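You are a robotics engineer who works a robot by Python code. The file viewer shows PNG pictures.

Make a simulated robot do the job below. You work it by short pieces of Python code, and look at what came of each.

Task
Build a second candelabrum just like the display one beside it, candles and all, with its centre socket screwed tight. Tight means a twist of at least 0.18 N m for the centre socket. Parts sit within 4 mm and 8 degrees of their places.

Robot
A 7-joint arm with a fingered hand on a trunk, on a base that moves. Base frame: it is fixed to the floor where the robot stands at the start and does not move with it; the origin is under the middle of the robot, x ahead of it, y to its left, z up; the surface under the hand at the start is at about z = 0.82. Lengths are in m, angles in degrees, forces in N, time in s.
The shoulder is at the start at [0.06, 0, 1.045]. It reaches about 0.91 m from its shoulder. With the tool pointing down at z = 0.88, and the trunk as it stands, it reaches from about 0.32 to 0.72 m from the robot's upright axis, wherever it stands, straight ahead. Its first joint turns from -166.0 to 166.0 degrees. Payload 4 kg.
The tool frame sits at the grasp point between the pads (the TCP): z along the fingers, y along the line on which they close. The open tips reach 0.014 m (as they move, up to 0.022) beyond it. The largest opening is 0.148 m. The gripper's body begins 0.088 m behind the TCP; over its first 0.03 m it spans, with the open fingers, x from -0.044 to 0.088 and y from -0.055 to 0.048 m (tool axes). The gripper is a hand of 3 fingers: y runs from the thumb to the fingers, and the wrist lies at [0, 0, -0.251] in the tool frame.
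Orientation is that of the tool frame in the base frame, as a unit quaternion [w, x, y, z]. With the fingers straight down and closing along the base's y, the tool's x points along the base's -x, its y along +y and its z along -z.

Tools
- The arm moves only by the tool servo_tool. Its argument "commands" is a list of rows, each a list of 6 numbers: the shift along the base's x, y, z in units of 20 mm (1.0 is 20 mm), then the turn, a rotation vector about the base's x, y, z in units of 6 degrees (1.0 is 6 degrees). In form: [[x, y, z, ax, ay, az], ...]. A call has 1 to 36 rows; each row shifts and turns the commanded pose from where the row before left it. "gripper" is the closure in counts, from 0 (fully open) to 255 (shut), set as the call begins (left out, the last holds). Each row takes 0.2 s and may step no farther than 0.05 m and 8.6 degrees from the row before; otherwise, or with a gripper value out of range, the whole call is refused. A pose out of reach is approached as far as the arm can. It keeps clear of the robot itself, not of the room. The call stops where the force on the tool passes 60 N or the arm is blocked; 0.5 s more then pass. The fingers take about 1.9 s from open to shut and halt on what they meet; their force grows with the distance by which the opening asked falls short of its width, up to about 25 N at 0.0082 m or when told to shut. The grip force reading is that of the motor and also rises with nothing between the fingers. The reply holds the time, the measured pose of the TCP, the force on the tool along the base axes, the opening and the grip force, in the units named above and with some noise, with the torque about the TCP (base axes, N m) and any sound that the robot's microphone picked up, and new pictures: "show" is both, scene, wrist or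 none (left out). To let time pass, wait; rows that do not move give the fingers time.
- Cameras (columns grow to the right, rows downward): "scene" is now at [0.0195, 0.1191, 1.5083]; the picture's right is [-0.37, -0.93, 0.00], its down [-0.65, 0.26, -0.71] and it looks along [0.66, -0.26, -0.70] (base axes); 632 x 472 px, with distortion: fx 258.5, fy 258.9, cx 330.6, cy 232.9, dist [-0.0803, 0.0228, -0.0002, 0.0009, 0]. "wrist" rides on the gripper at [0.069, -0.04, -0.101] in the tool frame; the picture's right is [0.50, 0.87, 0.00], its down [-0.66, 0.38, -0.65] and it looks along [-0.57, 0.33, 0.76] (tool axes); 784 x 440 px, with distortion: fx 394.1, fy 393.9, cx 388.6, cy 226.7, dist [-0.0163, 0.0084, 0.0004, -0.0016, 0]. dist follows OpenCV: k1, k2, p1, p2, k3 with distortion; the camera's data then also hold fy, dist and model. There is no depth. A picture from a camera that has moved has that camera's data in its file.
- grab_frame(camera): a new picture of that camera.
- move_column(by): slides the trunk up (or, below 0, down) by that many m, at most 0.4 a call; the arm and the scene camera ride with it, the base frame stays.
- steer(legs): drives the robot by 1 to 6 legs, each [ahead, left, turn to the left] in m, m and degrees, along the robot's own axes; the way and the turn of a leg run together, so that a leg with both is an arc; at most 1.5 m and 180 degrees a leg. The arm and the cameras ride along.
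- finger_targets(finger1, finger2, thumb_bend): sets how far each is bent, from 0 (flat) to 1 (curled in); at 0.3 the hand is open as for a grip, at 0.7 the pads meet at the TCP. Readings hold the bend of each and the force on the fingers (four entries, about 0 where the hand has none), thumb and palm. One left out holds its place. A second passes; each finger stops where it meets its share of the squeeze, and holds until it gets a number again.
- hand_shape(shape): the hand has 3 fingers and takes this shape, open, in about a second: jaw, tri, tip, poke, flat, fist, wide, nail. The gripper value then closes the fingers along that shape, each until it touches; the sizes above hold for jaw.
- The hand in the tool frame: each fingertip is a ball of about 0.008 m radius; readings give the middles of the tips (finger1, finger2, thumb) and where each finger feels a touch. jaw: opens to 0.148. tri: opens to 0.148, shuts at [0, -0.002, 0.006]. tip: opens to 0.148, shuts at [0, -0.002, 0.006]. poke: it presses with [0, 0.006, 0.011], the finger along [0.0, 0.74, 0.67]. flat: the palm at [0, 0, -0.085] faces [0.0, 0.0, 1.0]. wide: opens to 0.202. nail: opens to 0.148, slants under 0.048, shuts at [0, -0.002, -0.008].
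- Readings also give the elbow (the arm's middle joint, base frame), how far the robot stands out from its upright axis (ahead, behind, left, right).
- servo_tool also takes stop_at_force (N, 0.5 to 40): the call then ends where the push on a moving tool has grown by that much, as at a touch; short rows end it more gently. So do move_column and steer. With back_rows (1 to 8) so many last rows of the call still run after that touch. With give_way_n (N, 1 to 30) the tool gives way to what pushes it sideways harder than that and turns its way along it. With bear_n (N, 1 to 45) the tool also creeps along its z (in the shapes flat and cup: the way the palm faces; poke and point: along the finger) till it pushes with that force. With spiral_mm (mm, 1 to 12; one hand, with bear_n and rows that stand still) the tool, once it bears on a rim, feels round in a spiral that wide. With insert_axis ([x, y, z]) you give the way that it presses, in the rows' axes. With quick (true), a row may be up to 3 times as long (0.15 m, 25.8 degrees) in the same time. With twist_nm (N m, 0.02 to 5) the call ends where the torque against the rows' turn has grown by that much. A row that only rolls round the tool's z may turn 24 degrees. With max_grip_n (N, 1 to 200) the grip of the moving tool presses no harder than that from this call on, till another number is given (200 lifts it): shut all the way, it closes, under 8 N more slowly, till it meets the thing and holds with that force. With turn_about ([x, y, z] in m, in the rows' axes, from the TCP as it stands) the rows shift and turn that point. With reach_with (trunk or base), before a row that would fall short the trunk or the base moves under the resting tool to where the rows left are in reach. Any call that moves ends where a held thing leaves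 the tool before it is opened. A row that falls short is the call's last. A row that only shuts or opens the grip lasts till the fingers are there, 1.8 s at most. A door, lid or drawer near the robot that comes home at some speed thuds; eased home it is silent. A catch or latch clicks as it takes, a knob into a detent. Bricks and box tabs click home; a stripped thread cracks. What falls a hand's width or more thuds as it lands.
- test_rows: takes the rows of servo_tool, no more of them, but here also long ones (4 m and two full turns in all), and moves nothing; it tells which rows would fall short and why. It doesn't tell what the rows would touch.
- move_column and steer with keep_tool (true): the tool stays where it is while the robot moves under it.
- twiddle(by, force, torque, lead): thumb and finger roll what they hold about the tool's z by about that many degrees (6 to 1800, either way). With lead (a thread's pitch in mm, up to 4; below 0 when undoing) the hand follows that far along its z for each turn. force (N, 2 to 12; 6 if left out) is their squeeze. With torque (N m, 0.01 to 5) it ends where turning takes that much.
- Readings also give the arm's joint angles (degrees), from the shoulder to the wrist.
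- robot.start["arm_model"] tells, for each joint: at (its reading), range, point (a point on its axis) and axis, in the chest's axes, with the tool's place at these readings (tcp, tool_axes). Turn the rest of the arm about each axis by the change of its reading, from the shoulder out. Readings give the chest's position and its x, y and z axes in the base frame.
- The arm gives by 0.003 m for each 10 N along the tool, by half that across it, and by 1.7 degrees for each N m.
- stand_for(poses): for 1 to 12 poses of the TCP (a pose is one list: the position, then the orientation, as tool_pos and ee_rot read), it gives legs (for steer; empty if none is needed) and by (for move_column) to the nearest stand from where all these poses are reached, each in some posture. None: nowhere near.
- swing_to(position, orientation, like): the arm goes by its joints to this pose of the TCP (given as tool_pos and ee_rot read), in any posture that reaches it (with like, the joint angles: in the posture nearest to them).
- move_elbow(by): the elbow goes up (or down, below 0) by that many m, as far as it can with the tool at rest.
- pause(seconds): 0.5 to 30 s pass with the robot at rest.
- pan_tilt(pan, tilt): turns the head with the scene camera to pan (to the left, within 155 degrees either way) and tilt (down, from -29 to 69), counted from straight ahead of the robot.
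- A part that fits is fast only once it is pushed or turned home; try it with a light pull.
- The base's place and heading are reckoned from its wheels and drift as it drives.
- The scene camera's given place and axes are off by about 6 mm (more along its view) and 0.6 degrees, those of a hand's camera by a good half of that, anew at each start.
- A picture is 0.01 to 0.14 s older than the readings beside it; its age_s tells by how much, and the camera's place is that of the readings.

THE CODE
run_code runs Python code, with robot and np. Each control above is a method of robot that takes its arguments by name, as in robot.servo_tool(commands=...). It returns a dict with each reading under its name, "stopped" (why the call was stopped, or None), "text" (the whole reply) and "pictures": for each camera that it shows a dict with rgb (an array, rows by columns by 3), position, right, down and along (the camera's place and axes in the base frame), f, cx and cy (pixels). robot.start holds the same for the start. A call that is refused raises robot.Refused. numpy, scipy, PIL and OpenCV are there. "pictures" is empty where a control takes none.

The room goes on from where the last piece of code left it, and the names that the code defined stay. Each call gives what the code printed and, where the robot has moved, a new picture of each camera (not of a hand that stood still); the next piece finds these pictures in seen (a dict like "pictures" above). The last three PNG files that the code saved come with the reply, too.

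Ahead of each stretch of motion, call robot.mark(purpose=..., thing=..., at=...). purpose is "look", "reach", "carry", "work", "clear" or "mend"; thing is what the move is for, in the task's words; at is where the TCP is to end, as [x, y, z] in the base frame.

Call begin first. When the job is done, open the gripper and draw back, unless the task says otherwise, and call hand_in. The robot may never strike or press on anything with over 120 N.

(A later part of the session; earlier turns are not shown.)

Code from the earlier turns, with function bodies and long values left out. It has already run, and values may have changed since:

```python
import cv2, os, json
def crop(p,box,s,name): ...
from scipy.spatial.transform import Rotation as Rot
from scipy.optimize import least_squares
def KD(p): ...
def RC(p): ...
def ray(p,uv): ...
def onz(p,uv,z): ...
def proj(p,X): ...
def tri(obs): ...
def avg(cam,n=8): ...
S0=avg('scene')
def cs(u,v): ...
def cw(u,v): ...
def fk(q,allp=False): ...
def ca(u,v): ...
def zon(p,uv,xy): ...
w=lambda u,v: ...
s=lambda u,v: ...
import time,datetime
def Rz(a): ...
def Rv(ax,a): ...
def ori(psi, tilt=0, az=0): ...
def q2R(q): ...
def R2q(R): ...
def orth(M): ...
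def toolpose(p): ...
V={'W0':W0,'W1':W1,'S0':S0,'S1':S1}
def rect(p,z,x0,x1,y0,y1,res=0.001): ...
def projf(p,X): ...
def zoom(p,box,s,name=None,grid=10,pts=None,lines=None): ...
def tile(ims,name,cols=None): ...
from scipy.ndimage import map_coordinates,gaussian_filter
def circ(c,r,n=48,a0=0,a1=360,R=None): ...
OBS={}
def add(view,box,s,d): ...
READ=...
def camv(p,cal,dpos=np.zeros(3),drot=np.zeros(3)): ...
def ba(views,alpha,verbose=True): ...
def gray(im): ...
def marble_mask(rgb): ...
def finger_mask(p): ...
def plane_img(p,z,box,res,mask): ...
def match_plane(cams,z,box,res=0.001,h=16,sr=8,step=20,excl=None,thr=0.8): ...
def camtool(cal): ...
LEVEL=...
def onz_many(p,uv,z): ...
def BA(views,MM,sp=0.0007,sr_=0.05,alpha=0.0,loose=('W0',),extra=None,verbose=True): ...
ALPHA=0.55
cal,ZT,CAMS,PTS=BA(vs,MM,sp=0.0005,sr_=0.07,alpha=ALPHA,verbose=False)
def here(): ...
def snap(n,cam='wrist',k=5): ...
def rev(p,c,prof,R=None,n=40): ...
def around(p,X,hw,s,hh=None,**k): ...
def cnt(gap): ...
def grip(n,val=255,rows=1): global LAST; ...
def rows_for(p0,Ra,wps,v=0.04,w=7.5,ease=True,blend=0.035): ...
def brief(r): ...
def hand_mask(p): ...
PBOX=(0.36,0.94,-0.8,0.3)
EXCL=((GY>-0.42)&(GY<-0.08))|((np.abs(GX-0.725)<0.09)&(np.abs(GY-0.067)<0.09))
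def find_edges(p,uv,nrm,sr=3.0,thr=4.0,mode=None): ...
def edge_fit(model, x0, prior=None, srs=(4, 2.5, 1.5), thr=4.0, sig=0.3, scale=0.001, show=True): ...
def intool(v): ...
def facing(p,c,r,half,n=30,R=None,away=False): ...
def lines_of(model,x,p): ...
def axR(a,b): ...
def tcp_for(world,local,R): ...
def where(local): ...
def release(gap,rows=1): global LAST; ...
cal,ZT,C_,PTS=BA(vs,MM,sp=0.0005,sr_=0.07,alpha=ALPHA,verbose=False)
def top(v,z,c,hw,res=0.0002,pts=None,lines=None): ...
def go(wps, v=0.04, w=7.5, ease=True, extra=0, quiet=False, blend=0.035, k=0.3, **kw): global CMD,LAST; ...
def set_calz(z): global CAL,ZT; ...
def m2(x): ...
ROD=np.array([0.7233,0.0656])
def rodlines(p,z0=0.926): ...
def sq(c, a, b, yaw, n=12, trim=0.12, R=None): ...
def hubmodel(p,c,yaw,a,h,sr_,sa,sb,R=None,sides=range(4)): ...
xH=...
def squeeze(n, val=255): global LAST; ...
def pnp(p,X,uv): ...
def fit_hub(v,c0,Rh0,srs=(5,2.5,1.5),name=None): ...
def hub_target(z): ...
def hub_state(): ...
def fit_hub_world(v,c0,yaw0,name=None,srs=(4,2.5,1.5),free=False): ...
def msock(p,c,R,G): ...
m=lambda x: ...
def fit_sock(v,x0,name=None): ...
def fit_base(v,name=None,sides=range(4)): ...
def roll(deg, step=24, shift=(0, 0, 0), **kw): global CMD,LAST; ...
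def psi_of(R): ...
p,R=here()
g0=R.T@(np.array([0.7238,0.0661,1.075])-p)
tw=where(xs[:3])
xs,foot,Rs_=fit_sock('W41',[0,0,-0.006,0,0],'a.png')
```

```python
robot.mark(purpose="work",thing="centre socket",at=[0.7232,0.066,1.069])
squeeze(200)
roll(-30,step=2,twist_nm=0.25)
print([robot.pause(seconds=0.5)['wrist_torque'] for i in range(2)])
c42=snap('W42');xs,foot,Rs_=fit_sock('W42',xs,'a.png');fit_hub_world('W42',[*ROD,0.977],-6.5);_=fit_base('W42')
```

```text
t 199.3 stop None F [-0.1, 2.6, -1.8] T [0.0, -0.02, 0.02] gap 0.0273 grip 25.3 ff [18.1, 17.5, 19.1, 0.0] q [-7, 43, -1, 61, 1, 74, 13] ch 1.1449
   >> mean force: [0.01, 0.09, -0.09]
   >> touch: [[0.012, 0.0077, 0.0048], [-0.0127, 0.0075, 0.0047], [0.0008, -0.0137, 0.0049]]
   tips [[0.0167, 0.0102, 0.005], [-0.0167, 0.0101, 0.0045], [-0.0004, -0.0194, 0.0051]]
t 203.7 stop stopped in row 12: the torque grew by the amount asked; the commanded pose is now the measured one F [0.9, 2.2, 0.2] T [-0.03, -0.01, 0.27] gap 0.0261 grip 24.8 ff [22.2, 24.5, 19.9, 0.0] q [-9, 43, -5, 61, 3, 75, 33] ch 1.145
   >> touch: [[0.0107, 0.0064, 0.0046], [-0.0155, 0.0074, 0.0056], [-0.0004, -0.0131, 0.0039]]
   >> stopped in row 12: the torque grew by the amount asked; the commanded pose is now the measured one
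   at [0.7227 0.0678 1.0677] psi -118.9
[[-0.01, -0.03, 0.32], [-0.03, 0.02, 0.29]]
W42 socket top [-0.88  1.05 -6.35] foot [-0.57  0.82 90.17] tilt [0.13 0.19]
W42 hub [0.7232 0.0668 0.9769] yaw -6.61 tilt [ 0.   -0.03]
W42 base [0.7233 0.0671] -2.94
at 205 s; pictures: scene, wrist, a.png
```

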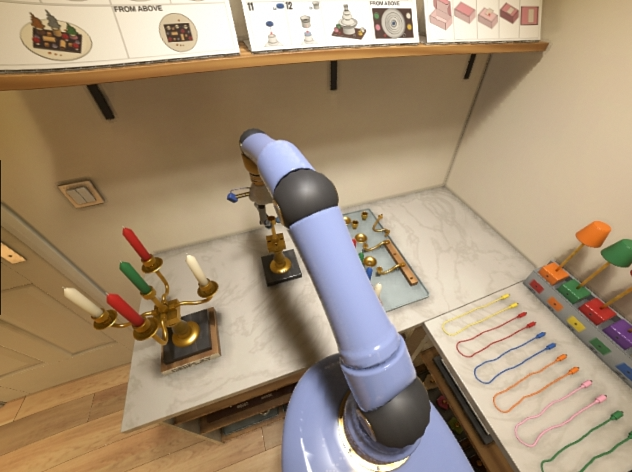

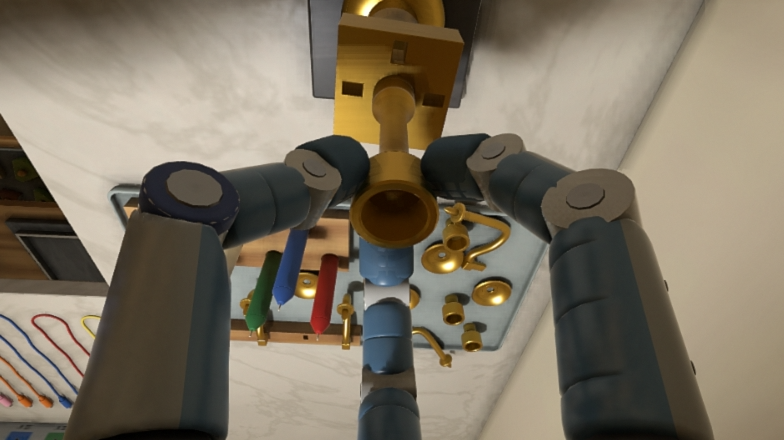

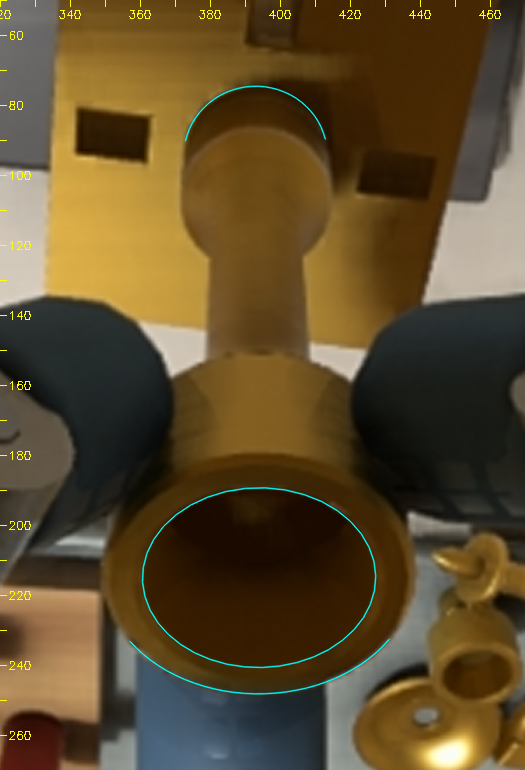

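```python
def visible(p,X,margin=12):
    uv=projf(p,X)[0];h,w_=p['rgb'].shape[:2]
    if not(margin<uv[0]<w_-margin and margin<uv[1]<h-margin): return False
    return not hand_mask(p)[int(uv[1]),int(uv[0])]
def pan_hole(v,k):
    p=CAMS[v];uv=projf(p,PTS[k])[0];u0,v0=np.round(uv).astype(int);rad=394*0.0038/np.dot(PTS[k]-p['position'],p['along']);h=int(rad*1.6+4)
    sub=p['rgb'][v0-h:v0+h+1,u0-h:u0+h+1].astype(float)
    if sub.shape[:2]!=(2*h+1,2*h+1): return None
    s=np.clip((sub[...,2]/(sub[...,0]+8)-0.45)/0.35,0,1)
    n,lab=cv2.connectedComponents((s>0.3).astype(np.uint8));l=lab[h,h]
    if l==0: return None
    mk=cv2.dilate((lab==l).astype(np.uint8),np.ones((3,3)))>0
    if mk[0].any() or mk[-1].any() or mk[:,0].any() or mk[:,-1].any() or s[mk].sum()<0.35*np.pi*rad**2*0.6: return None
    yy,xx=np.mgrid[-h:h+1,-h:h+1];w_=s*mk;return np.array([u0+(xx*w_).sum()/w_.sum(),v0+(yy*w_).sum()/w_.sum()])
newv=['W21','W25','W29','W30','W31','W33','W35','W36','W37','W38','W39','W40','W42']
for v in newv:
    for k in ('pan1','pan2','pan3','pan4'):
        if visible(CAMS[v],PTS[k]):
            u=pan_hole(v,k)
            if u is not None and np.linalg.norm(u-projf(CAMS[v],PTS[k])[0])<3.5: OBS[k][v]=u
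import io,contextlib
for v,y in [('W29',-3),('W33',-3),('W35',-3),('W36',-5.3),('W37',-5.3),('W38',-6.5),('W39',-6.5),('W40',-6.5),('W42',-6.5)]:
    with contextlib.redirect_stdout(io.StringIO()): c,yw=fit_hub_world(v,[*ROD,0.977],y)
    OBS.setdefault('hubtop',{})[v]=projf(CAMS[v],c)[0]
    if y==-6.5:
        for i in range(4): OBS.setdefault('hubk%d'%i,{})[v]=projf(CAMS[v],c+Rz(yw+90*i)@[0.029,0.029,0])[0]
LEVEL.append(['hubtop','hubk0','hubk1','hubk2','hubk3'])
print({k:list(OBS[k]) for k in ('pan1','pan2','pan3','pan4')})
add('W21',(0,0),1,dict(hub=tuple(projf(CAMS['W21'],xH[:3]+np.r_[xH[9:11],0])[0])))
vs=['W0','W2','W3','W4','W5','W9','W10','W13','W14']+newv
t0=time.time()
MM,PI=match_plane({v:CAMS[v] for v in vs},ZT,PBOX,excl=EXCL,thr=0.8,step=36);print(len(MM),time.time()-t0)
```

```text
{'pan1': ['W4', 'W5', 'W9', 'W10', 'W30', 'W31', 'W42'], 'pan2': ['W2', 'W4', 'W9', 'W25', 'W33', 'W37', 'W38', 'W42'], 'pan3': ['W2', 'W3', 'W4', 'W5', 'W21', 'W25', 'W38', 'W40'], 'pan4': ['W2', 'W3', 'W4', 'W21', 'W38', 'W39']}
91 4.2856786251068115
at 205 s; pictures: none, as the robot has not moved
```

```python
t0=time.time()
cal,zt,C_,P_=BA(vs,MM,sp=0.0005,sr_=0.07,alpha=ALPHA,extra=lambda cal,zt:np.array([(cal[2]+0.0036)/0.0003]*3))
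print(time.time()-t0)
for k in ['hubtop','rodtip','pan1','pan2','pan3','pan4','cup1','cup2','cup3','cup4','slot1','slot3','white1']: print(k,P_[k])
```

```text
cost 199.4 rms [0.9, 0.55, 0.57, 0.27, 0.72] zt 0.8203 +- 0.0003
 cal mm [-0.6765 -0.6638 -3.5852] deg [ 0.1725 -0.294  -0.1195] sd [0.2152 0.1826 0.1731] [0.0219 0.0241 0.0433]
  W0 dp [ 1.28 -0.78 -0.28] [-0.039 -0.014 -0.036] read-cam [ 0.1 -0.9  1.2]
  W2 dp [-0.45  0.19  0.52] [-0.064  0.076 -0.01 ] read-cam [ 0.8 -1.2  0.1]
  W3 dp [ 0.26 -0.1   0.13] [ 0.008 -0.023  0.067] read-cam [-0.  -2.1  0.6]
  W4 dp [-0.41 -0.17 -0.21] [ 0.049  0.052 -0.051] read-cam [ 0.6  0.4 -0.2]
  W5 dp [ 0.71  0.27 -0.39] [-0.045 -0.07  -0.032] read-cam [ 2.2  1.1 -0.7]
  W9 dp [ 0.18 -0.02  0.24] [-0.01  -0.041  0.041] read-cam [-0.1  0.2 -0.5]
  W10 dp [ 0.08  0.45 -0.18] [ 0.015 -0.045  0.001] read-cam [-1.4  0.3  0.6]
  W13 dp [-0.2   0.12 -0.56] [-0.034  0.019 -0.098] read-cam [-0.1  0.9  0.5]
  W14 dp [-0.41  0.27 -0.63] [0.003 0.01  0.033] read-cam [-0.4 -0.8  0.4]
  W21 dp [ 0.11  0.14 -0.07] [ 0.082 -0.024  0.052] read-cam [ 1.3  1.3 -1.2]
  W25 dp [ 0.09 -0.13  0.18] [-0.007 -0.048  0.022] read-cam [ 0.  -0.2 -0.2]
  W29 dp [ 0.29 -0.45  0.76] [ 0.007 -0.008  0.02 ] read-cam [-0.2  0.4 -0.8]
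  W30 dp [-0.23 -0.24 -0.07] [-0.008  0.014 -0.019] read-cam [-1.2 -1.6 -0.1]
  W31 dp [0.55 0.6  0.18] [ 0.01  -0.023  0.043] read-cam [-0.8  0.4  0. ]
  W33 dp [0.   0.45 0.69] [-0.058  0.026 -0.018] read-cam [ 0.5 -0.6  1.6]
  W35 dp [ 0.31 -0.7  -0.38] [-0.064  0.019  0.081] read-cam [-0.1 -0.2 -0.4]
  W36 dp [ 0.58 -0.57  0.39] [ 0.028 -0.027 -0.035] read-cam [ 0.  -0.1  1.4]
  W37 dp [-0.    0.16 -0.19] [ 0.045  0.009 -0.062] read-cam [0.1 0.6 1. ]
  W38 dp [-0.53  0.39 -0.31] [0.057 0.011 0.019] read-cam [ 0.5  0.2 -0.3]
  W39 dp [-0.76  0.19  0.68] [ 0.028 -0.129  0.038] read-cam [-1.6 -0.3  0. ]
  W40 dp [-0.83 -0.3  -0.61] [-0.03  -0.06  -0.016] read-cam [-0.5 -0.6  0.1]
  W42 dp [ 0.47 -0.65  0.28] [-0.     0.068 -0.068] read-cam [-0.2  0.7  0.4]
31.58066177368164
hubtop [0.7235 0.0656 0.9764]
rodtip [0.7244 0.0665 0.9895]
pan1 [ 0.865  -0.2644  0.8261]
pan2 [ 0.7925 -0.2004  0.8261]
pan3 [ 0.7431 -0.2804  0.8261]
pan4 [ 0.6181 -0.2553  0.826 ]
cup1 [ 0.8488 -0.3515  0.8594]
cup2 [ 0.8139 -0.2863  0.8593]
cup3 [ 0.7985 -0.1481  0.8597]
cup4 [ 0.7098 -0.2151  0.8594]
slot1 [ 0.4877 -0.3528  0.8437]
slot3 [ 0.6078 -0.3588  0.8436]
white1 [ 0.4583 -0.1856  0.9514]
at 205 s; pictures: none, as the robot has not moved
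```

```python
CAL=cal.copy();ZT=zt;PTS.update(P_)
for v in V:
    if v[0]=='W' and v not in C_ and v in READ: CAMS[v]=camv(V[v],CAL,ALPHA*(np.array(READ[v][0])-toolpose(V[v])[0]))
CAMS.update(C_)
for v in V:
    if v[0]=='S': CAMS[v]=V[v]
def side(v,o,ex,ez,xr,zr,res=0.0002,lines=None):
    xs=np.arange(xr[0],xr[1],res);zs=np.arange(zr[1],zr[0],-res);Z,X_=np.meshgrid(zs,xs,indexing='ij')
    Pw=np.array(o)+X_.reshape(-1,1)*np.array(ex)+Z.reshape(-1,1)*np.array(ez)
    p=CAMS[v] if isinstance(v,str) else v
    uv=projf(p,Pw).reshape(Z.shape+(2,)).astype(np.float32);im=np.ascontiguousarray(cv2.remap(p['rgb'],uv[...,0],uv[...,1],cv2.INTER_CUBIC))
    for a in range(int(np.ceil(xr[0]*100)),int(xr[1]*100)+1):
        x=int((a/100-xr[0])/res);cv2.line(im,(x,0),(x,6),(255,255,0));cv2.putText(im,'%d'%a,(x-5,17),0,0.35,(255,255,0))
    for a in range(int(np.ceil(zr[0]*100)),int(zr[1]*100)+1):
        y=int((zr[1]-a/100)/res);cv2.line(im,(0,y),(6,y),(255,255,0));cv2.putText(im,'%d'%a,(7,y+4),0,0.35,(255,255,0))
    for l in lines or []:
        l=np.array(l);cv2.polylines(im,[(np.c_[(l[:,0]-xr[0])/res,(zr[1]-l[:,-1])/res]*8).astype(np.int32)],False,(0,255,255),1,cv2.LINE_AA,3)
    return im
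SL2=(PTS['slot1']+PTS['slot3'])/2;SL4=PTS['slot3']+(PTS['slot3']-PTS['slot1'])/2;ex=Rz(87.14)@[1,0,0]
print(SL2,SL4)
tile([side(v,o,ex,[0,0,1],(-0.015,0.125),(-0.03,0.055),0.00025) for v,o in (('W0',SL2),('W2',SL2),('W21',SL4),('W25',SL4))],'a.png',2)
tile([top(v,0.832,(0.825,-0.165),0.075,0.0003) for v in ('W9','W10','W30','W37','W42','W39')],'b.png',3)
tile([top(v,0.832,(0.775,-0.385),0.075,0.0003) for v in ('W3','W4','W14','W31','W38','W40')],'c.png',3)
```

```text
[ 0.5478 -0.3558  0.8437] [ 0.6678 -0.3619  0.8436]
at 205 s; pictures: a.png, b.png, c.png
```

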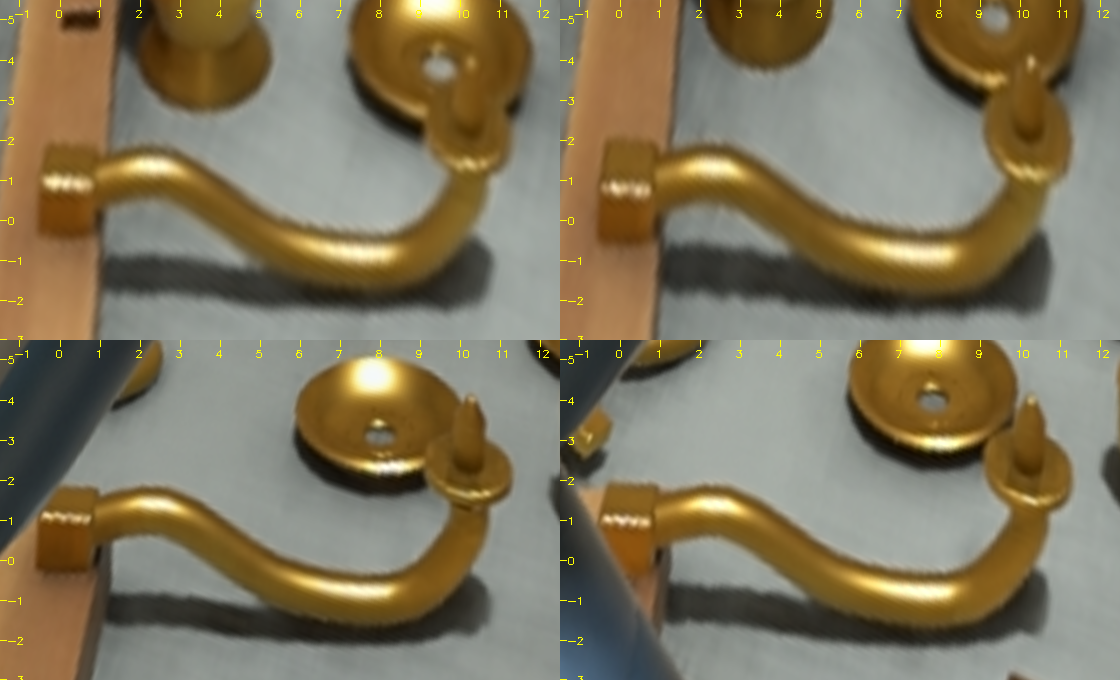

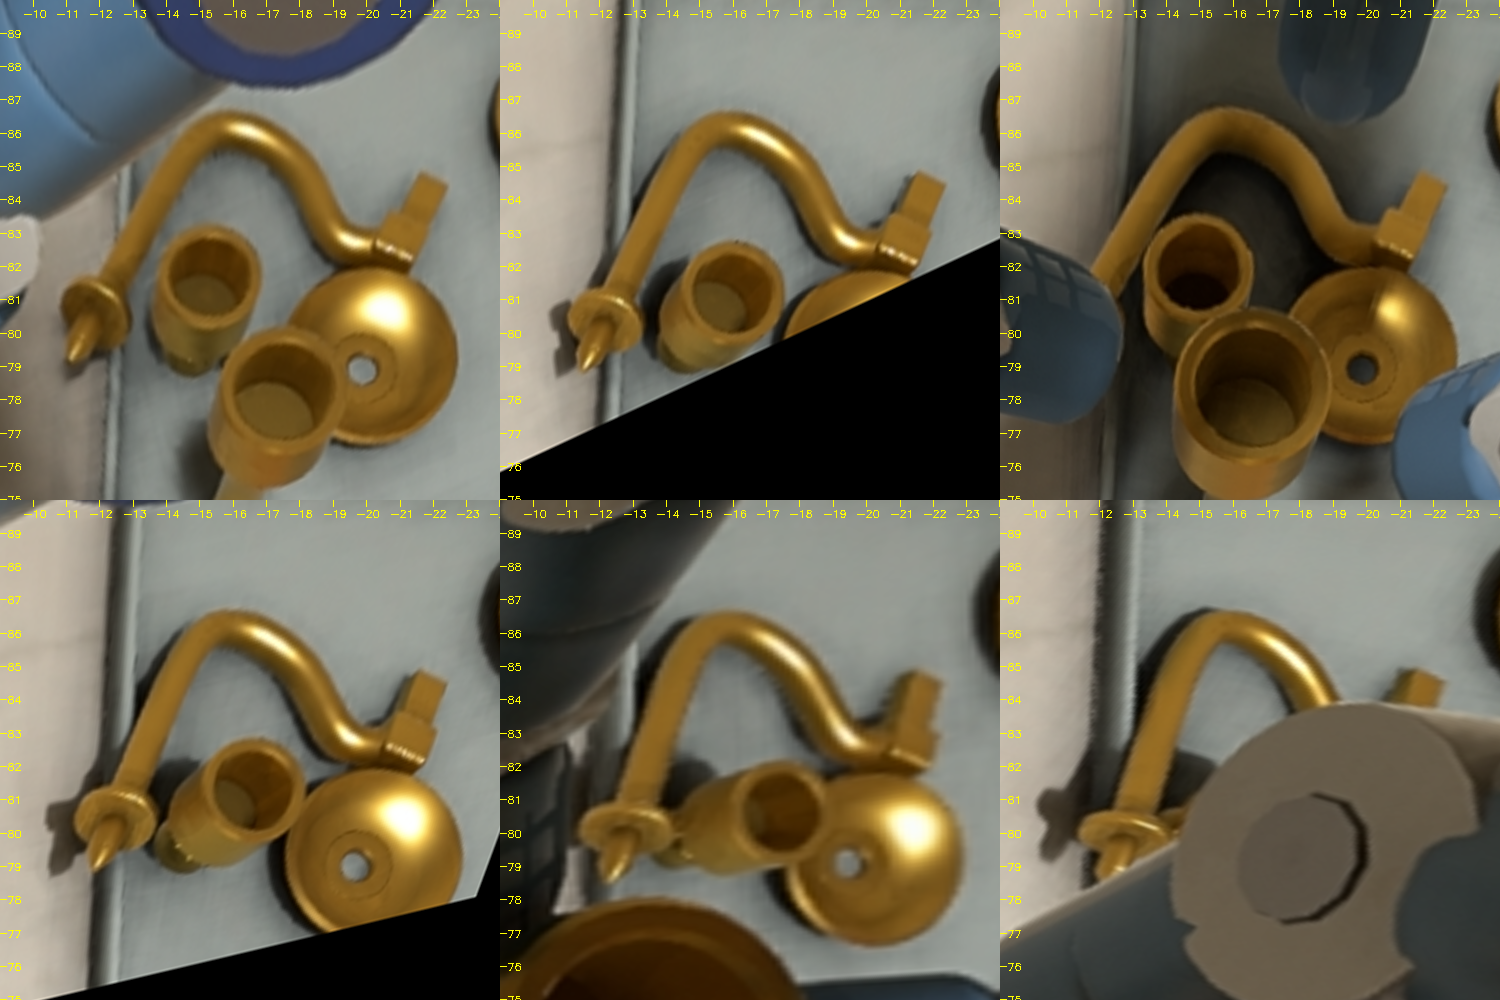

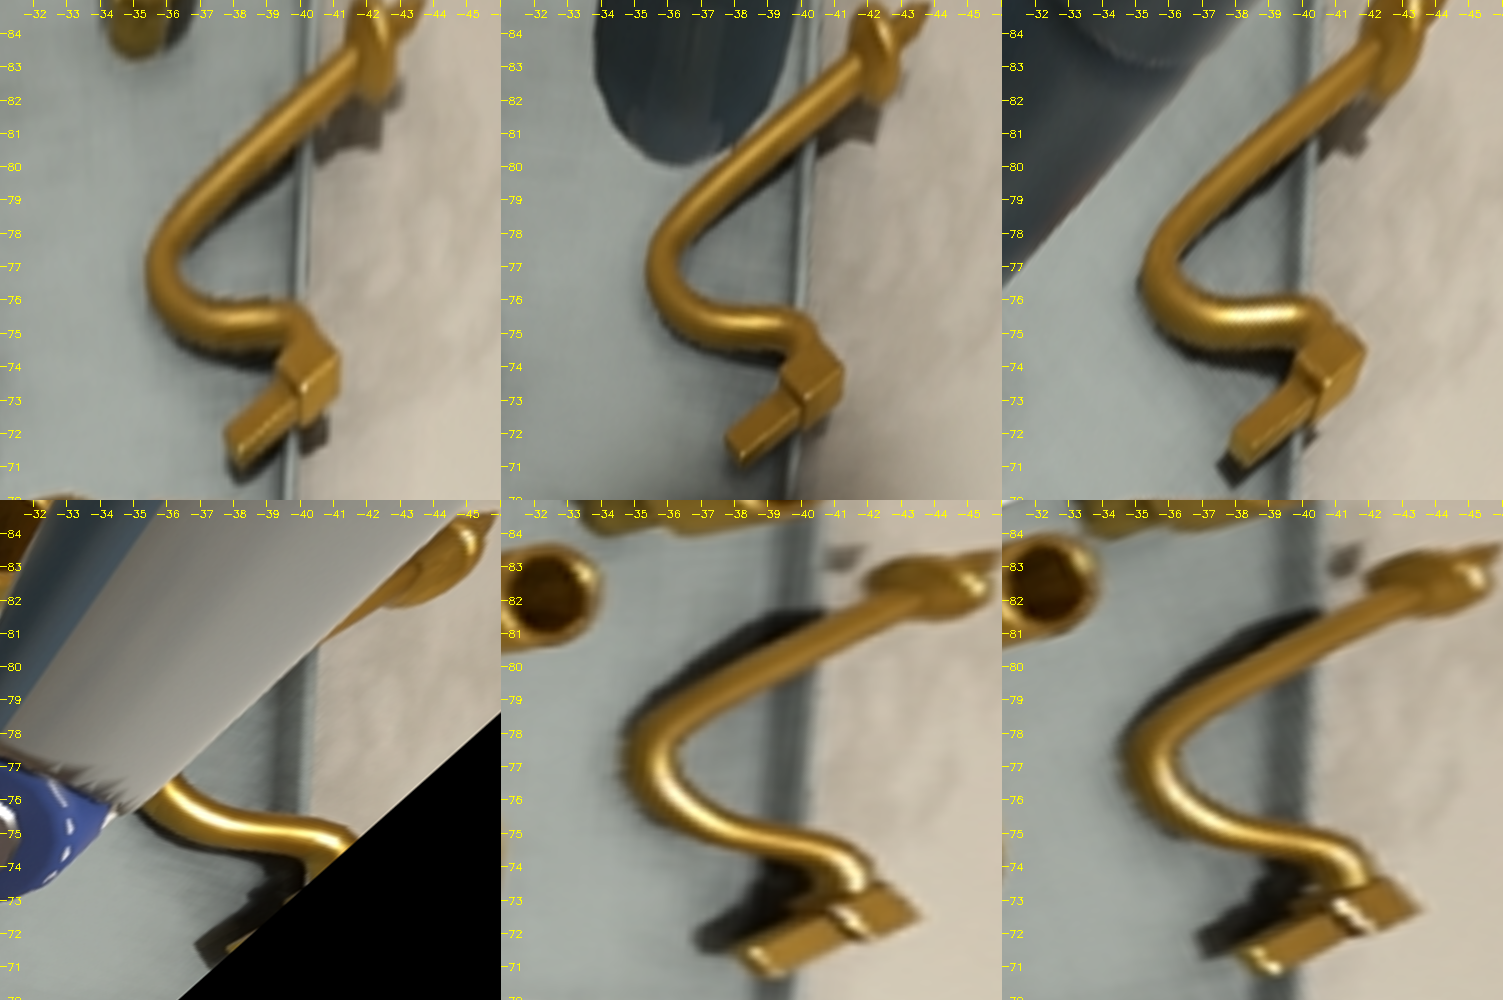

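```python
from scipy.interpolate import CubicSpline
def centre(S,n=50):
    P_=np.r_[[[0.009,S['z0']]],S['cp'],[[S['L'],S['H']-0.003]]];d=np.r_[0,np.cumsum(np.linalg.norm(np.diff(P_,axis=0),axis=1))]
    cs_=CubicSpline(d/d[-1],P_,bc_type='natural');t=np.linspace(0,1,n);c=cs_(t);g_=cs_(t,1)
    return np.c_[c[:,0],0*t,c[:,1]],np.c_[g_[:,0],0*t,g_[:,1]]/np.linalg.norm(g_,axis=1)[:,None]
def box_edges(lo,hi,eye,n=5,trim=0.2,skip_top=False):
    out=[];lo=np.array(lo);hi=np.array(hi);t=np.linspace(trim,1-trim,n)
    for ax in range(3):
        b,c=[i for i in range(3) if i!=ax]
        for sb in (0,1):
            for sc in (0,1):
                fb=(eye[b]>hi[b]) if sb else (eye[b]<lo[b]);fc=(eye[c]>hi[c]) if sc else (eye[c]<lo[c])
                if not(fb or fc): continue
                if skip_top and ((b==2 and sb) or (c==2 and sc)): continue
                P_=np.zeros((n,3));P_[:,ax]=lo[ax]+t*(hi[ax]-lo[ax]);P_[:,b]=(lo,hi)[sb][b];P_[:,c]=(lo,hi)[sc][c];out.append(P_)
    return out
def arm_curves(S,eye,eye0=None,tenon=True,block=True,head=True):
    # outline of the arm in its own frame as seen from eye
    eye0=eye if eye0 is None else eye0
    c,t=centre(S);n=np.cross(t,c-eye);n/=np.linalg.norm(n,axis=1)[:,None];out=[(c+S['r']*n)[2:-4],(c-S['r']*n)[2:-4]]
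    if block: out+=box_edges([S['bx0'],-S['by'],0],[S['bx1'],S['by'],S['bz']],eye0)
    if tenon: out+=box_edges([-S['tx'],-S['ty'],-S['tz']],[S['tx'],S['ty'],0],eye0,skip_top=True)
    if head:
        pc=np.array([S['L'],0,S['H']]);a=np.degrees(np.arctan2(eye[1],eye[0]-S['L']));up=eye0[2]>S['H']
        out+=[circ(pc-[0,0,0 if up else 0.003],S['pr'],14,a+180+25,a+180+90),circ(pc-[0,0,0 if up else 0.003],S['pr'],14,a+180-90,a+180-25),circ(pc-[0,0,0.003 if up else 0],S['pr'],14,a+30,a+85),circ(pc-[0,0,0.003 if up else 0],S['pr'],14,a-85,a-30)]
        for sg in (-1,1):
            d=np.array([-np.sin(np.radians(a)),np.cos(np.radians(a)),0])*sg;out.append(pc+d*S['pinr']+np.linspace(0.003,0.011,6)[:,None]*[0,0,1])
    return out
def arm_model(p,S,o,R,o0=None,R0_=None,**k):
    eye=R.T@(p['position']-o);eye0=None if o0 is None else R0_.T@(p['position']-o0)
    return [(p,o+l@R.T) for l in arm_curves(S,eye,eye0,**k)]
COMMON=dict(r=0.0042,bx0=-0.005,bx1=0.009,by=0.006,bz=0.014,tx=0.005,ty=0.003,tz=0.018,pr=0.011,pinr=0.003,z0=0.0095)
LOW=dict(COMMON,L=0.1025,H=0.022,cp=np.array([[0.022,0.0125],[0.04,0.003],[0.06,-0.008],[0.078,-0.0095],[0.092,-0.003],[0.1005,0.008]]))
def masked(items):
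    return items
_hm={}
def hm(p):
    k=id(p['rgb'])
    if k not in _hm: _hm[k]=hand_mask(p) if p.get('tips') is not None or p['f']>300 else np.zeros(p['rgb'].shape[:2],bool)
    return _hm[k]
def edge_fit(model,x0,prior=None,srs=(4,2.5,1.5),thr=4.0,sig=0.3,scale=1e-3,show=True,mask=False):
    x=np.array(x0,float)
    for sr in srs:
        E=[]
        for it in model(x):
            p,Lw=it[:2];uv=projf(p,Lw);t=np.gradient(uv,axis=0);t/=np.linalg.norm(t,axis=1)[:,None]+1e-12;n=np.c_[t[:,1],-t[:,0]]
            e,ok=find_edges(p,uv,n,sr,thr,it[2] if len(it)>2 else None)
            if mask is not False:
                M=hm(p) if mask is True else mask;ok&=~M[np.clip(uv[:,1].astype(int),0,M.shape[0]-1),np.clip(uv[:,0].astype(int),0,M.shape[1]-1)]
            E.append((e,ok,n))
        def f(x):
            r=np.concatenate([(((projf(it[0],it[1])-e)*n).sum(1))[ok]/sig for it,(e,ok,n) in zip(model(x),E)])
            r=np.sign(r)*1.5*np.sqrt(np.log1p((r/1.5)**2))
            return np.concatenate([r,prior(x)]) if prior else r
        s=least_squares(f,x,x_scale=scale,max_nfev=25);x=s.x
    sd=np.sqrt(np.diag(np.linalg.pinv(s.jac.T@s.jac)));edge_fit.sd=sd;edge_fit.med=float(np.median(np.abs(s.fun))*sig)
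    if show: print('  fit n',len(s.fun),'med px',round(edge_fit.med,2),'x',x,'sd*1e3',(sd*1e3).round(2))
    return x
_fc={}
def find_edges(p,uv,nrm,sr=3.0,thr=4.0,mode=None):
    from scipy.ndimage import spline_filter
    k_=id(p['rgb'])
    if k_ not in _fc: _fc[k_]=(p['rgb'],[spline_filter(p['rgb'][...,c].astype(np.float32),3,output=np.float32) for c in range(3)])
    im=_fc[k_][1];ts=np.arange(-sr-1,sr+1.01,0.25);tg=np.c_[-nrm[:,1],nrm[:,0]];prof=0
    for k in (-0.7,0,0.7):
        P_=uv[:,None]+ts[None,:,None]*nrm[:,None]+k*tg[:,None]
        prof=prof+np.stack([map_coordinates(im[c],[P_[...,1],P_[...,0]],order=3,mode='nearest',prefilter=False) for c in range(3)],-1)/3
    d=(prof[:,4:]-prof[:,:-4]);tt=ts[2:-2]
    gm=np.linalg.norm(d,axis=2) if mode is None else np.abs(d@np.array(mode,float))
    gm=gm*np.exp(-0.5*(tt/(1.5*sr))**2)
    k=gm.argmax(1);ok=(k>0)&(k<len(tt)-1)&(gm.max(1)>thr);k=np.clip(k,1,len(tt)-2);i=np.arange(len(k))
    a,b,c=gm[i,k-1],gm[i,k],gm[i,k+1];off=tt[k]+np.clip(0.25*0.5*(a-c)/np.minimum(a-2*b+c,-1e-6),-.25,.25)
    ok&=(uv[:,0]>2)&(uv[:,0]<p['rgb'].shape[1]-3)&(uv[:,1]>2)&(uv[:,1]<p['rgb'].shape[0]-3)
    return uv+off[:,None]*nrm,ok
def pose6(x,o0,R0_): return o0+x[:3],Rot.from_rotvec(x[3:6]*20).as_matrix()@R0_
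Rrack=Rz(87.14)
def normals2(S):
    P_=np.r_[[[0.009,S['z0']]],S['cp'],[[S['L'],S['H']-0.003]]];t=P_[2:]-P_[:-2];t/=np.linalg.norm(t,axis=1)[:,None];return np.c_[-t[:,1],t[:,0]]
KEYS=['L','H','r','z0','bx0','bx1','by','bz','pr','pinr','tx','ty','tz']
def shape_of(S0_,x):
    S=dict(S0_)
    for i,k in enumerate(KEYS): S[k]=S0_[k]+x[i]
    S['cp']=S0_['cp']+normals2(S0_)*x[len(KEYS):len(KEYS)+len(S0_['cp']),None];return S
sets=[(SL2,['W2','W3','W4','W14','W21']),(SL4,['W3','W4','W5','W21','W25','W30','W31','W8'])]
def m(x):
    S=shape_of(LOW,x[12:]);out=[]
    for i,(o0,vv) in enumerate(sets):
        o,R=pose6(x[6*i:6*i+6],o0,Rrack)
        for v in vv: out+=arm_model(CAMS[v],S,o,R,o0,Rrack,tenon=False)
    return out
pr=lambda x:np.r_[x[0:3]/0.0003,x[3:6]/0.001,x[6:9]/0.0003,x[9:12]/0.001,x[12:]/0.002]
t0=time.time();xl=edge_fit(m,np.zeros(12+len(KEYS)+6),prior=pr,mask=True,show=False,sig=0.5);print(time.time()-t0,edge_fit.med)
LOW2=shape_of(LOW,xl[12:]);print({k:np.round(v,4).tolist() for k,v in LOW2.items()})
ARMP={}
for i,n in enumerate(('low2','low4')): ARMP[n]=pose6(xl[6*i:6*i+6],sets[i][0],Rrack);print(n,ARMP[n][0],np.degrees(xl[6*i+3:6*i+6]*20))
tile([around(CAMS[v],ARMP[n][0]+[0,0.05,0.01],hw,330/hw,hh=hw*0.5,lines=lines_of(m,xl,CAMS[v]),grid=0) for v,n,hw in (('W4','low2',100),('W21','low4',85),('W25','low4',85),('W3','low2',75))],'a.png',2)
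```

```text
17.309498071670532 0.22639582340252398
{'r': 0.005, 'bx0': -0.0052, 'bx1': 0.008, 'by': 0.0055, 'bz': 0.0138, 'tx': 0.005, 'ty': 0.003, 'tz': 0.018, 'pr': 0.0108, 'pinr': 0.0039, 'z0': 0.0085, 'L': 0.1009, 'H': 0.0277, 'cp': [[0.022, 0.0127], [0.0406, 0.0041], [0.0603, -0.007], [0.0784, -0.0122], [0.0917, -0.0026], [0.1002, 0.0081]]}
low2 [ 0.5474 -0.3557  0.8439] [-2.1744 -0.5842 -0.1426]
low4 [ 0.6677 -0.3619  0.8443] [-2.2308 -0.24   -0.0883]
at 205 s; pictures: a.png
```

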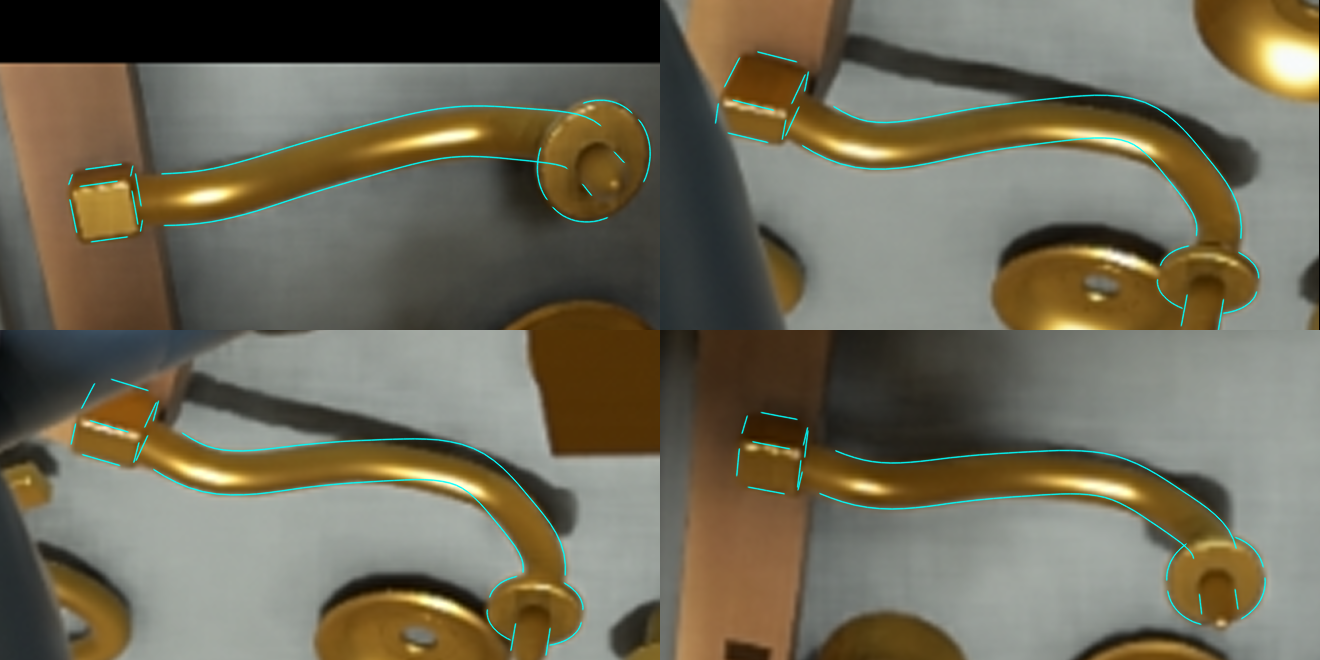

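```python
_bc={}
def brass(p):
    k=id(p['rgb'])
    if k not in _bc:
        f=p['rgb'].astype(np.float32);y=np.clip(f[...,0]-f[...,2]-0.17*f[...,0],0,None);b=200*y/(0.35*f[...,0]+0.65*y+25)
        q=np.stack([b,0.35*f.mean(2),0*b],-1);_bc[k]=(p['rgb'],q)
    q=dict(p);q['rgb']=_bc[k][1];q['src']=p['rgb'];_hm[id(q['rgb'])]=hm(p);return q
def arm_model(p,S,o,R,o0=None,R0_=None,**k):
    eye=R.T@(p['position']-o);eye0=None if o0 is None else R0_.T@(p['position']-o0);pb=brass(p)
    return [(pb if i<2 else p,o+l@R.T) for i,l in enumerate(arm_curves(S,eye,eye0,**k))]
def lines_of(model,x,p): return [projf(it[0],it[1]) for it in model(x) if it[0]['rgb'] is p['rgb'] or it[0].get('src') is p['rgb']]
xl=edge_fit(m,np.zeros(12+len(KEYS)+6),prior=pr,mask=True,show=False,sig=0.5);print(edge_fit.med)
LOW2=shape_of(LOW,xl[12:]);print({k:np.round(v,4).tolist() for k,v in LOW2.items()})
for i,n in enumerate(('low2','low4')): ARMP[n]=pose6(xl[6*i:6*i+6],sets[i][0],Rrack);print(n,ARMP[n][0],np.degrees(xl[6*i+3:6*i+6]*20))
tile([around(CAMS[v],ARMP[n][0]+[0,0.05,0.01],hw,330/hw,hh=hw*0.5,lines=lines_of(m,xl,CAMS[v]),grid=0) for v,n,hw in (('W4','low2',100),('W21','low4',85))],'a.png',2)
# key points of the lying arms, from the top-down crops (0.3 mm a pixel, plane z 0.832)
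def fromtop(v,c,X_,Y_,z=0.832,hw=0.075,res=0.0003): return (CAMS[v],projf(CAMS[v],[c[0]+hw-(Y_%500)*res,c[1]+hw-(X_%500)*res,z])[0])
cL=(0.825,-0.165);cR=(0.775,-0.385)
KL={n:tri([fromtop(v,cL,*q) for v,q in d.items()]) for n,d in dict(tip={'W9':(72,363),'W10':(585,369),'W37':(96,868),'W42':(609,879)},bend={'W9':(236,126),'W10':(737,128),'W30':(1229,128),'W37':(234,626),'W42':(732,627)},ten={'W9':(435,179),'W10':(933,178),'W30':(1435,178),'W37':(434,676),'W42':(932,678)}).items()}
KR={n:tri([fromtop(v,cR,*q) for v,q in d.items()]) for n,d in dict(bend={'W3':(163,270),'W4':(663,272),'W14':(1160,270),'W38':(655,770),'W40':(1156,770)},ten={'W3':(235,447),'W4':(736,450),'W14':(1239,448),'W38':(757,957),'W40':(1257,955)},plate={'W3':(374,45),'W4':(877,52),'W14':(1399,45),'W38':(925,588),'W40':(1425,584)}).items()}
for d in (KL,KR):
    for n,(x_,e) in d.items(): print(n,x_,np.abs(e).max())
```

```text
0.25086825186483286
{'r': 0.0049, 'bx0': -0.0052, 'bx1': 0.0079, 'by': 0.0055, 'bz': 0.0137, 'tx': 0.005, 'ty': 0.003, 'tz': 0.018, 'pr': 0.0108, 'pinr': 0.004, 'z0': 0.008, 'L': 0.1009, 'H': 0.0276, 'cp': [[0.022, 0.0125], [0.0405, 0.004], [0.0605, -0.0065], [0.0778, -0.0085], [0.0923, -0.0034], [0.1001, 0.0082]]}
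low2 [ 0.5474 -0.3557  0.8439] [-1.9996 -0.428  -0.0712]
low4 [ 0.6678 -0.3619  0.8443] [-2.1576 -0.0263  0.0023]
tip [ 0.7833 -0.1112  0.8466] 0.6
bend [ 0.8617 -0.16    0.8323] 1.5
ten [ 0.8472 -0.2207  0.8311] 0.5
bend [ 0.7695 -0.3587  0.831 ] 0.6
ten [ 0.7127 -0.3801  0.8357] 0.7
plate [ 0.8206 -0.4192  0.8432] 1.6
at 205 s; pictures: a.png
```

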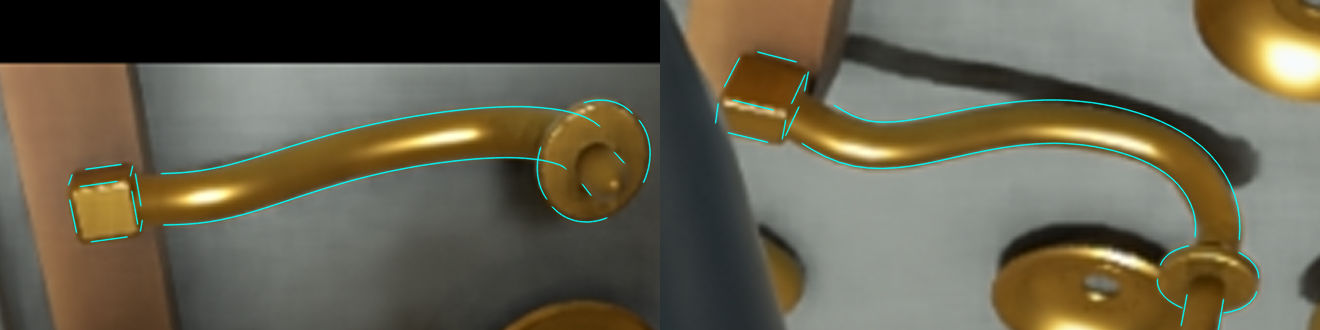

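```python
def frame3(ten,bend,tip,upguess):
    n=np.cross(bend-ten,tip-ten);n/=np.linalg.norm(n);z=np.array(upguess,float);z-=n*(z@n);z/=np.linalg.norm(z)
    x=tip-ten;x=x-z*(x@z);x/=np.linalg.norm(x);return ten+0.018*z,np.c_[x,np.cross(z,x),z]
oL,RL=frame3(KL['ten'][0]-[0,0,0.003],KL['bend'][0],KL['tip'][0],[-0.9,0.42,0])
oR,RR=frame3(KR['ten'][0]-[0,0,0.002],KR['bend'][0],KR['plate'][0],[0.58,-0.8,0])
print(oL,RL,oR,RR)
tile([side(v,o,R[:,0],R[:,2],(-0.015,0.1),(-0.03,0.105),0.0003) for v,o,R in (('W10',oL,RL),('W37',oL,RL),('W4',oR,RR),('W14',oR,RR))],'a.png',4)
```

```text
[ 0.8311 -0.2133  0.8308] [[ 0.4226 -0.1202 -0.8983]
 [ 0.9055  0.0973  0.413 ]
 [ 0.0378 -0.988   0.15  ]] [ 0.7234 -0.3944  0.8365] [[ 0.8064 -0.0218  0.591 ]
 [ 0.5846  0.1799 -0.7911]
 [-0.0891  0.9835  0.1578]]
at 205 s; pictures: a.png
```

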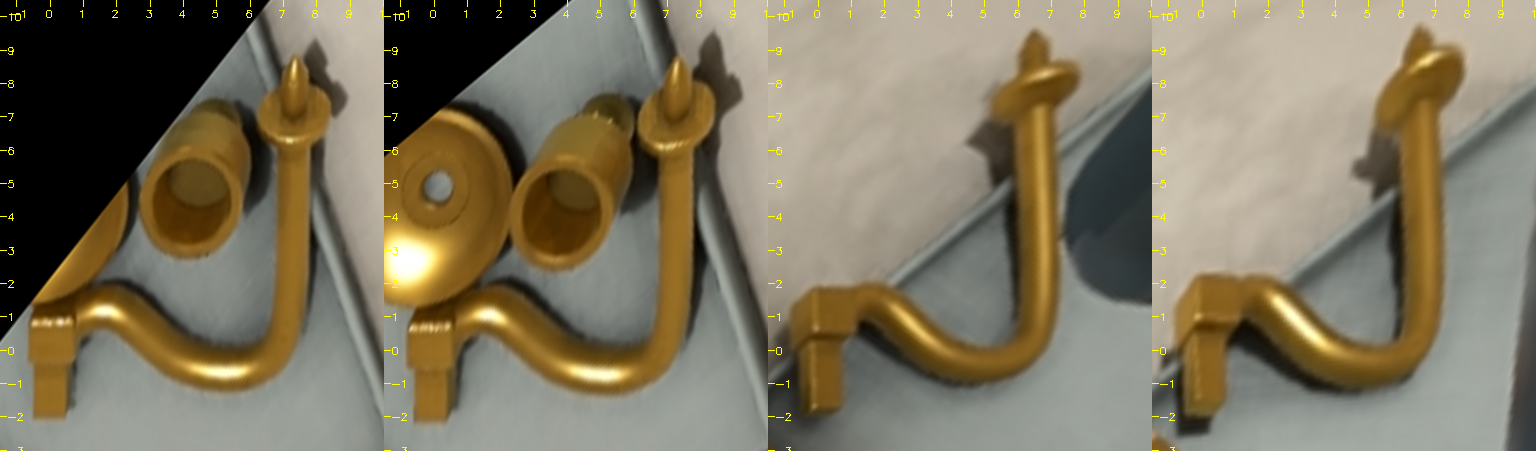

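```python
HIGH=dict(LOW2,L=0.0725,H=0.072,tz=0.0195,cp=np.array([[0.017,0.012],[0.031,0.003],[0.045,-0.007],[0.060,-0.0065],[0.070,0.004],[0.0725,0.022],[0.0725,0.045]]))
RR2=RR@Rv([0,1,0],-3.5);oR2=oR+RR@[0.0005,0,0.001]
setsH=[(oL,RL,['W9','W10','W30','W31','W37','W42','W33','W4']),(oR2,RR2,['W3','W4','W5','W14','W38','W40','W30'])]
def mH(x):
    S=shape_of(HIGH,x[12:]);out=[]
    for i,(o0,R0_,vv) in enumerate(setsH):
        o,R=pose6(x[6*i:6*i+6],o0,R0_)
        for v in vv: out+=arm_model(CAMS[v],S,o,R,o0,R0_)
    return out
wk=np.array([2,2,.3,1,.3,.3,.3,.3,.3,.3,1,1,2]+[2]*7)*1e-3
pr=lambda x:np.r_[x[:12]/0.01,x[12:]/wk]
xq=edge_fit(mH,np.zeros(12+len(KEYS)+7),prior=pr,mask=True,show=False,sig=0.5,srs=(5,3,2,1.5));print(edge_fit.med)
HIGH2=shape_of(HIGH,xq[12:]);print({k:np.round(v,4).tolist() for k,v in HIGH2.items()})
for i,n in enumerate(('highL','highR')): ARMP[n]=pose6(xq[6*i:6*i+6],*setsH[i][:2]);print(n,*ARMP[n])
tile([around(CAMS[v],ARMP[n][0]+ARMP[n][1]@[0.04,0,0.025],hw,250/hw,lines=lines_of(mH,xq,CAMS[v]),grid=0) for v,n,hw in (('W10','highL',85),('W37','highL',80),('W42','highL',50),('W4','highR',55),('W14','highR',50),('W40','highR',45))],'a.png',3)
```

```text
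0.27357329990265056
{'r': 0.0053, 'bx0': -0.0055, 'bx1': 0.0079, 'by': 0.0061, 'bz': 0.0132, 'tx': 0.0049, 'ty': 0.0029, 'tz': 0.0198, 'pr': 0.0106, 'pinr': 0.0038, 'z0': 0.0099, 'L': 0.0707, 'H': 0.073, 'cp': [[0.0168, 0.0111], [0.0302, 0.0018], [0.0453, -0.0062], [0.0597, -0.0058], [0.0688, 0.0045], [0.0713, 0.0221], [0.071, 0.045]]}
highL [ 0.8302 -0.212   0.8303] [[ 0.4439 -0.1426 -0.8847]
 [ 0.8957  0.0973  0.4338]
 [ 0.0242 -0.985   0.1709]]
highR [ 0.7224 -0.3949  0.8398] [[ 0.8441  0.0305  0.5352]
 [ 0.5062  0.2834 -0.8145]
 [-0.1765  0.9585  0.2238]]
at 205 s; pictures: a.png
```

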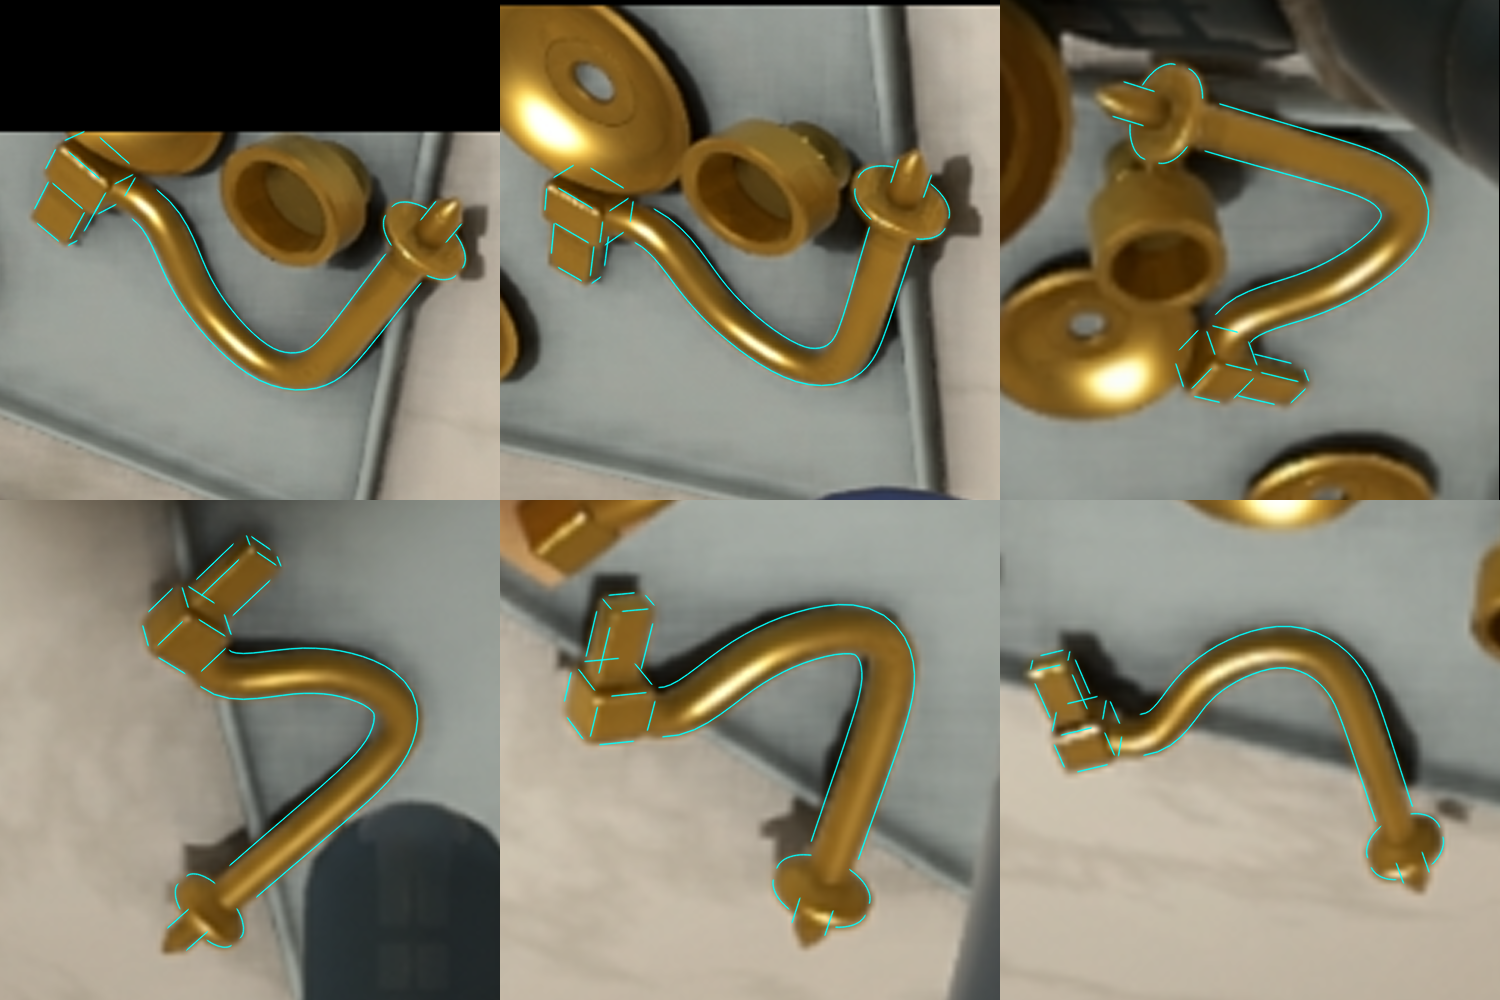

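```python
p=V['S1']
def disp_pts(x):
    c=x[:3];out=[]
    for k,S in enumerate((HIGH2,LOW2,HIGH2,LOW2)):
        out.append(c+Rz(x[3]+90*k)@[0.021+S['L'],0,S['H']+x[4]])
    out.append(c+[0,0,0.098+x[5]]);return np.array(out)
tipsuv=np.array([ca(430,97),ca(106,378),ca(315,357),ca(753,232),ca(402,243)])
s=least_squares(lambda x:np.r_[(projf(S0,disp_pts(x))-tipsuv).ravel(),(projf(S0,x[:3])[0]-ca(635,555)),(x[2]-1.002)*300],[0.57,0.41,1.0,-3,0.14,0.11]);xd=s.x;print(xd,s.fun.round(1))
ls=[]
for k,S in enumerate((HIGH2,LOW2,HIGH2,LOW2)):
    R=Rz(xd[3]+90*k);o=xd[:3]+R@[0.021,0,0];ls.append(projf(S0,o+centre(S)[0]@R.T));ls.append(projf(S0,circ(o+R@[S['L'],0,S['H']+0.007],0.0225)));ls.append(projf(S0,circ(o+R@[S['L'],0,S['H']+0.037],0.0135)))
zoom(S0,(30,155,220,320),6,'a.png',lines=ls,pts=projf(S0,disp_pts(xd)),grid=0)
S43=avg('scene',12)
zoom(S43,(50,215,230,375),6,'b.png',grid=0)
```

```text
[0.5674 0.4057 1.0071 0.6264 0.1443 0.1039] [-0.5  0.9  1.2 -0.3  0.1 -0.4 -1.8 -0.2 -0.2  0.1  1.3  0.9  1.5]
at 207 s; pictures: a.png, b.png
```

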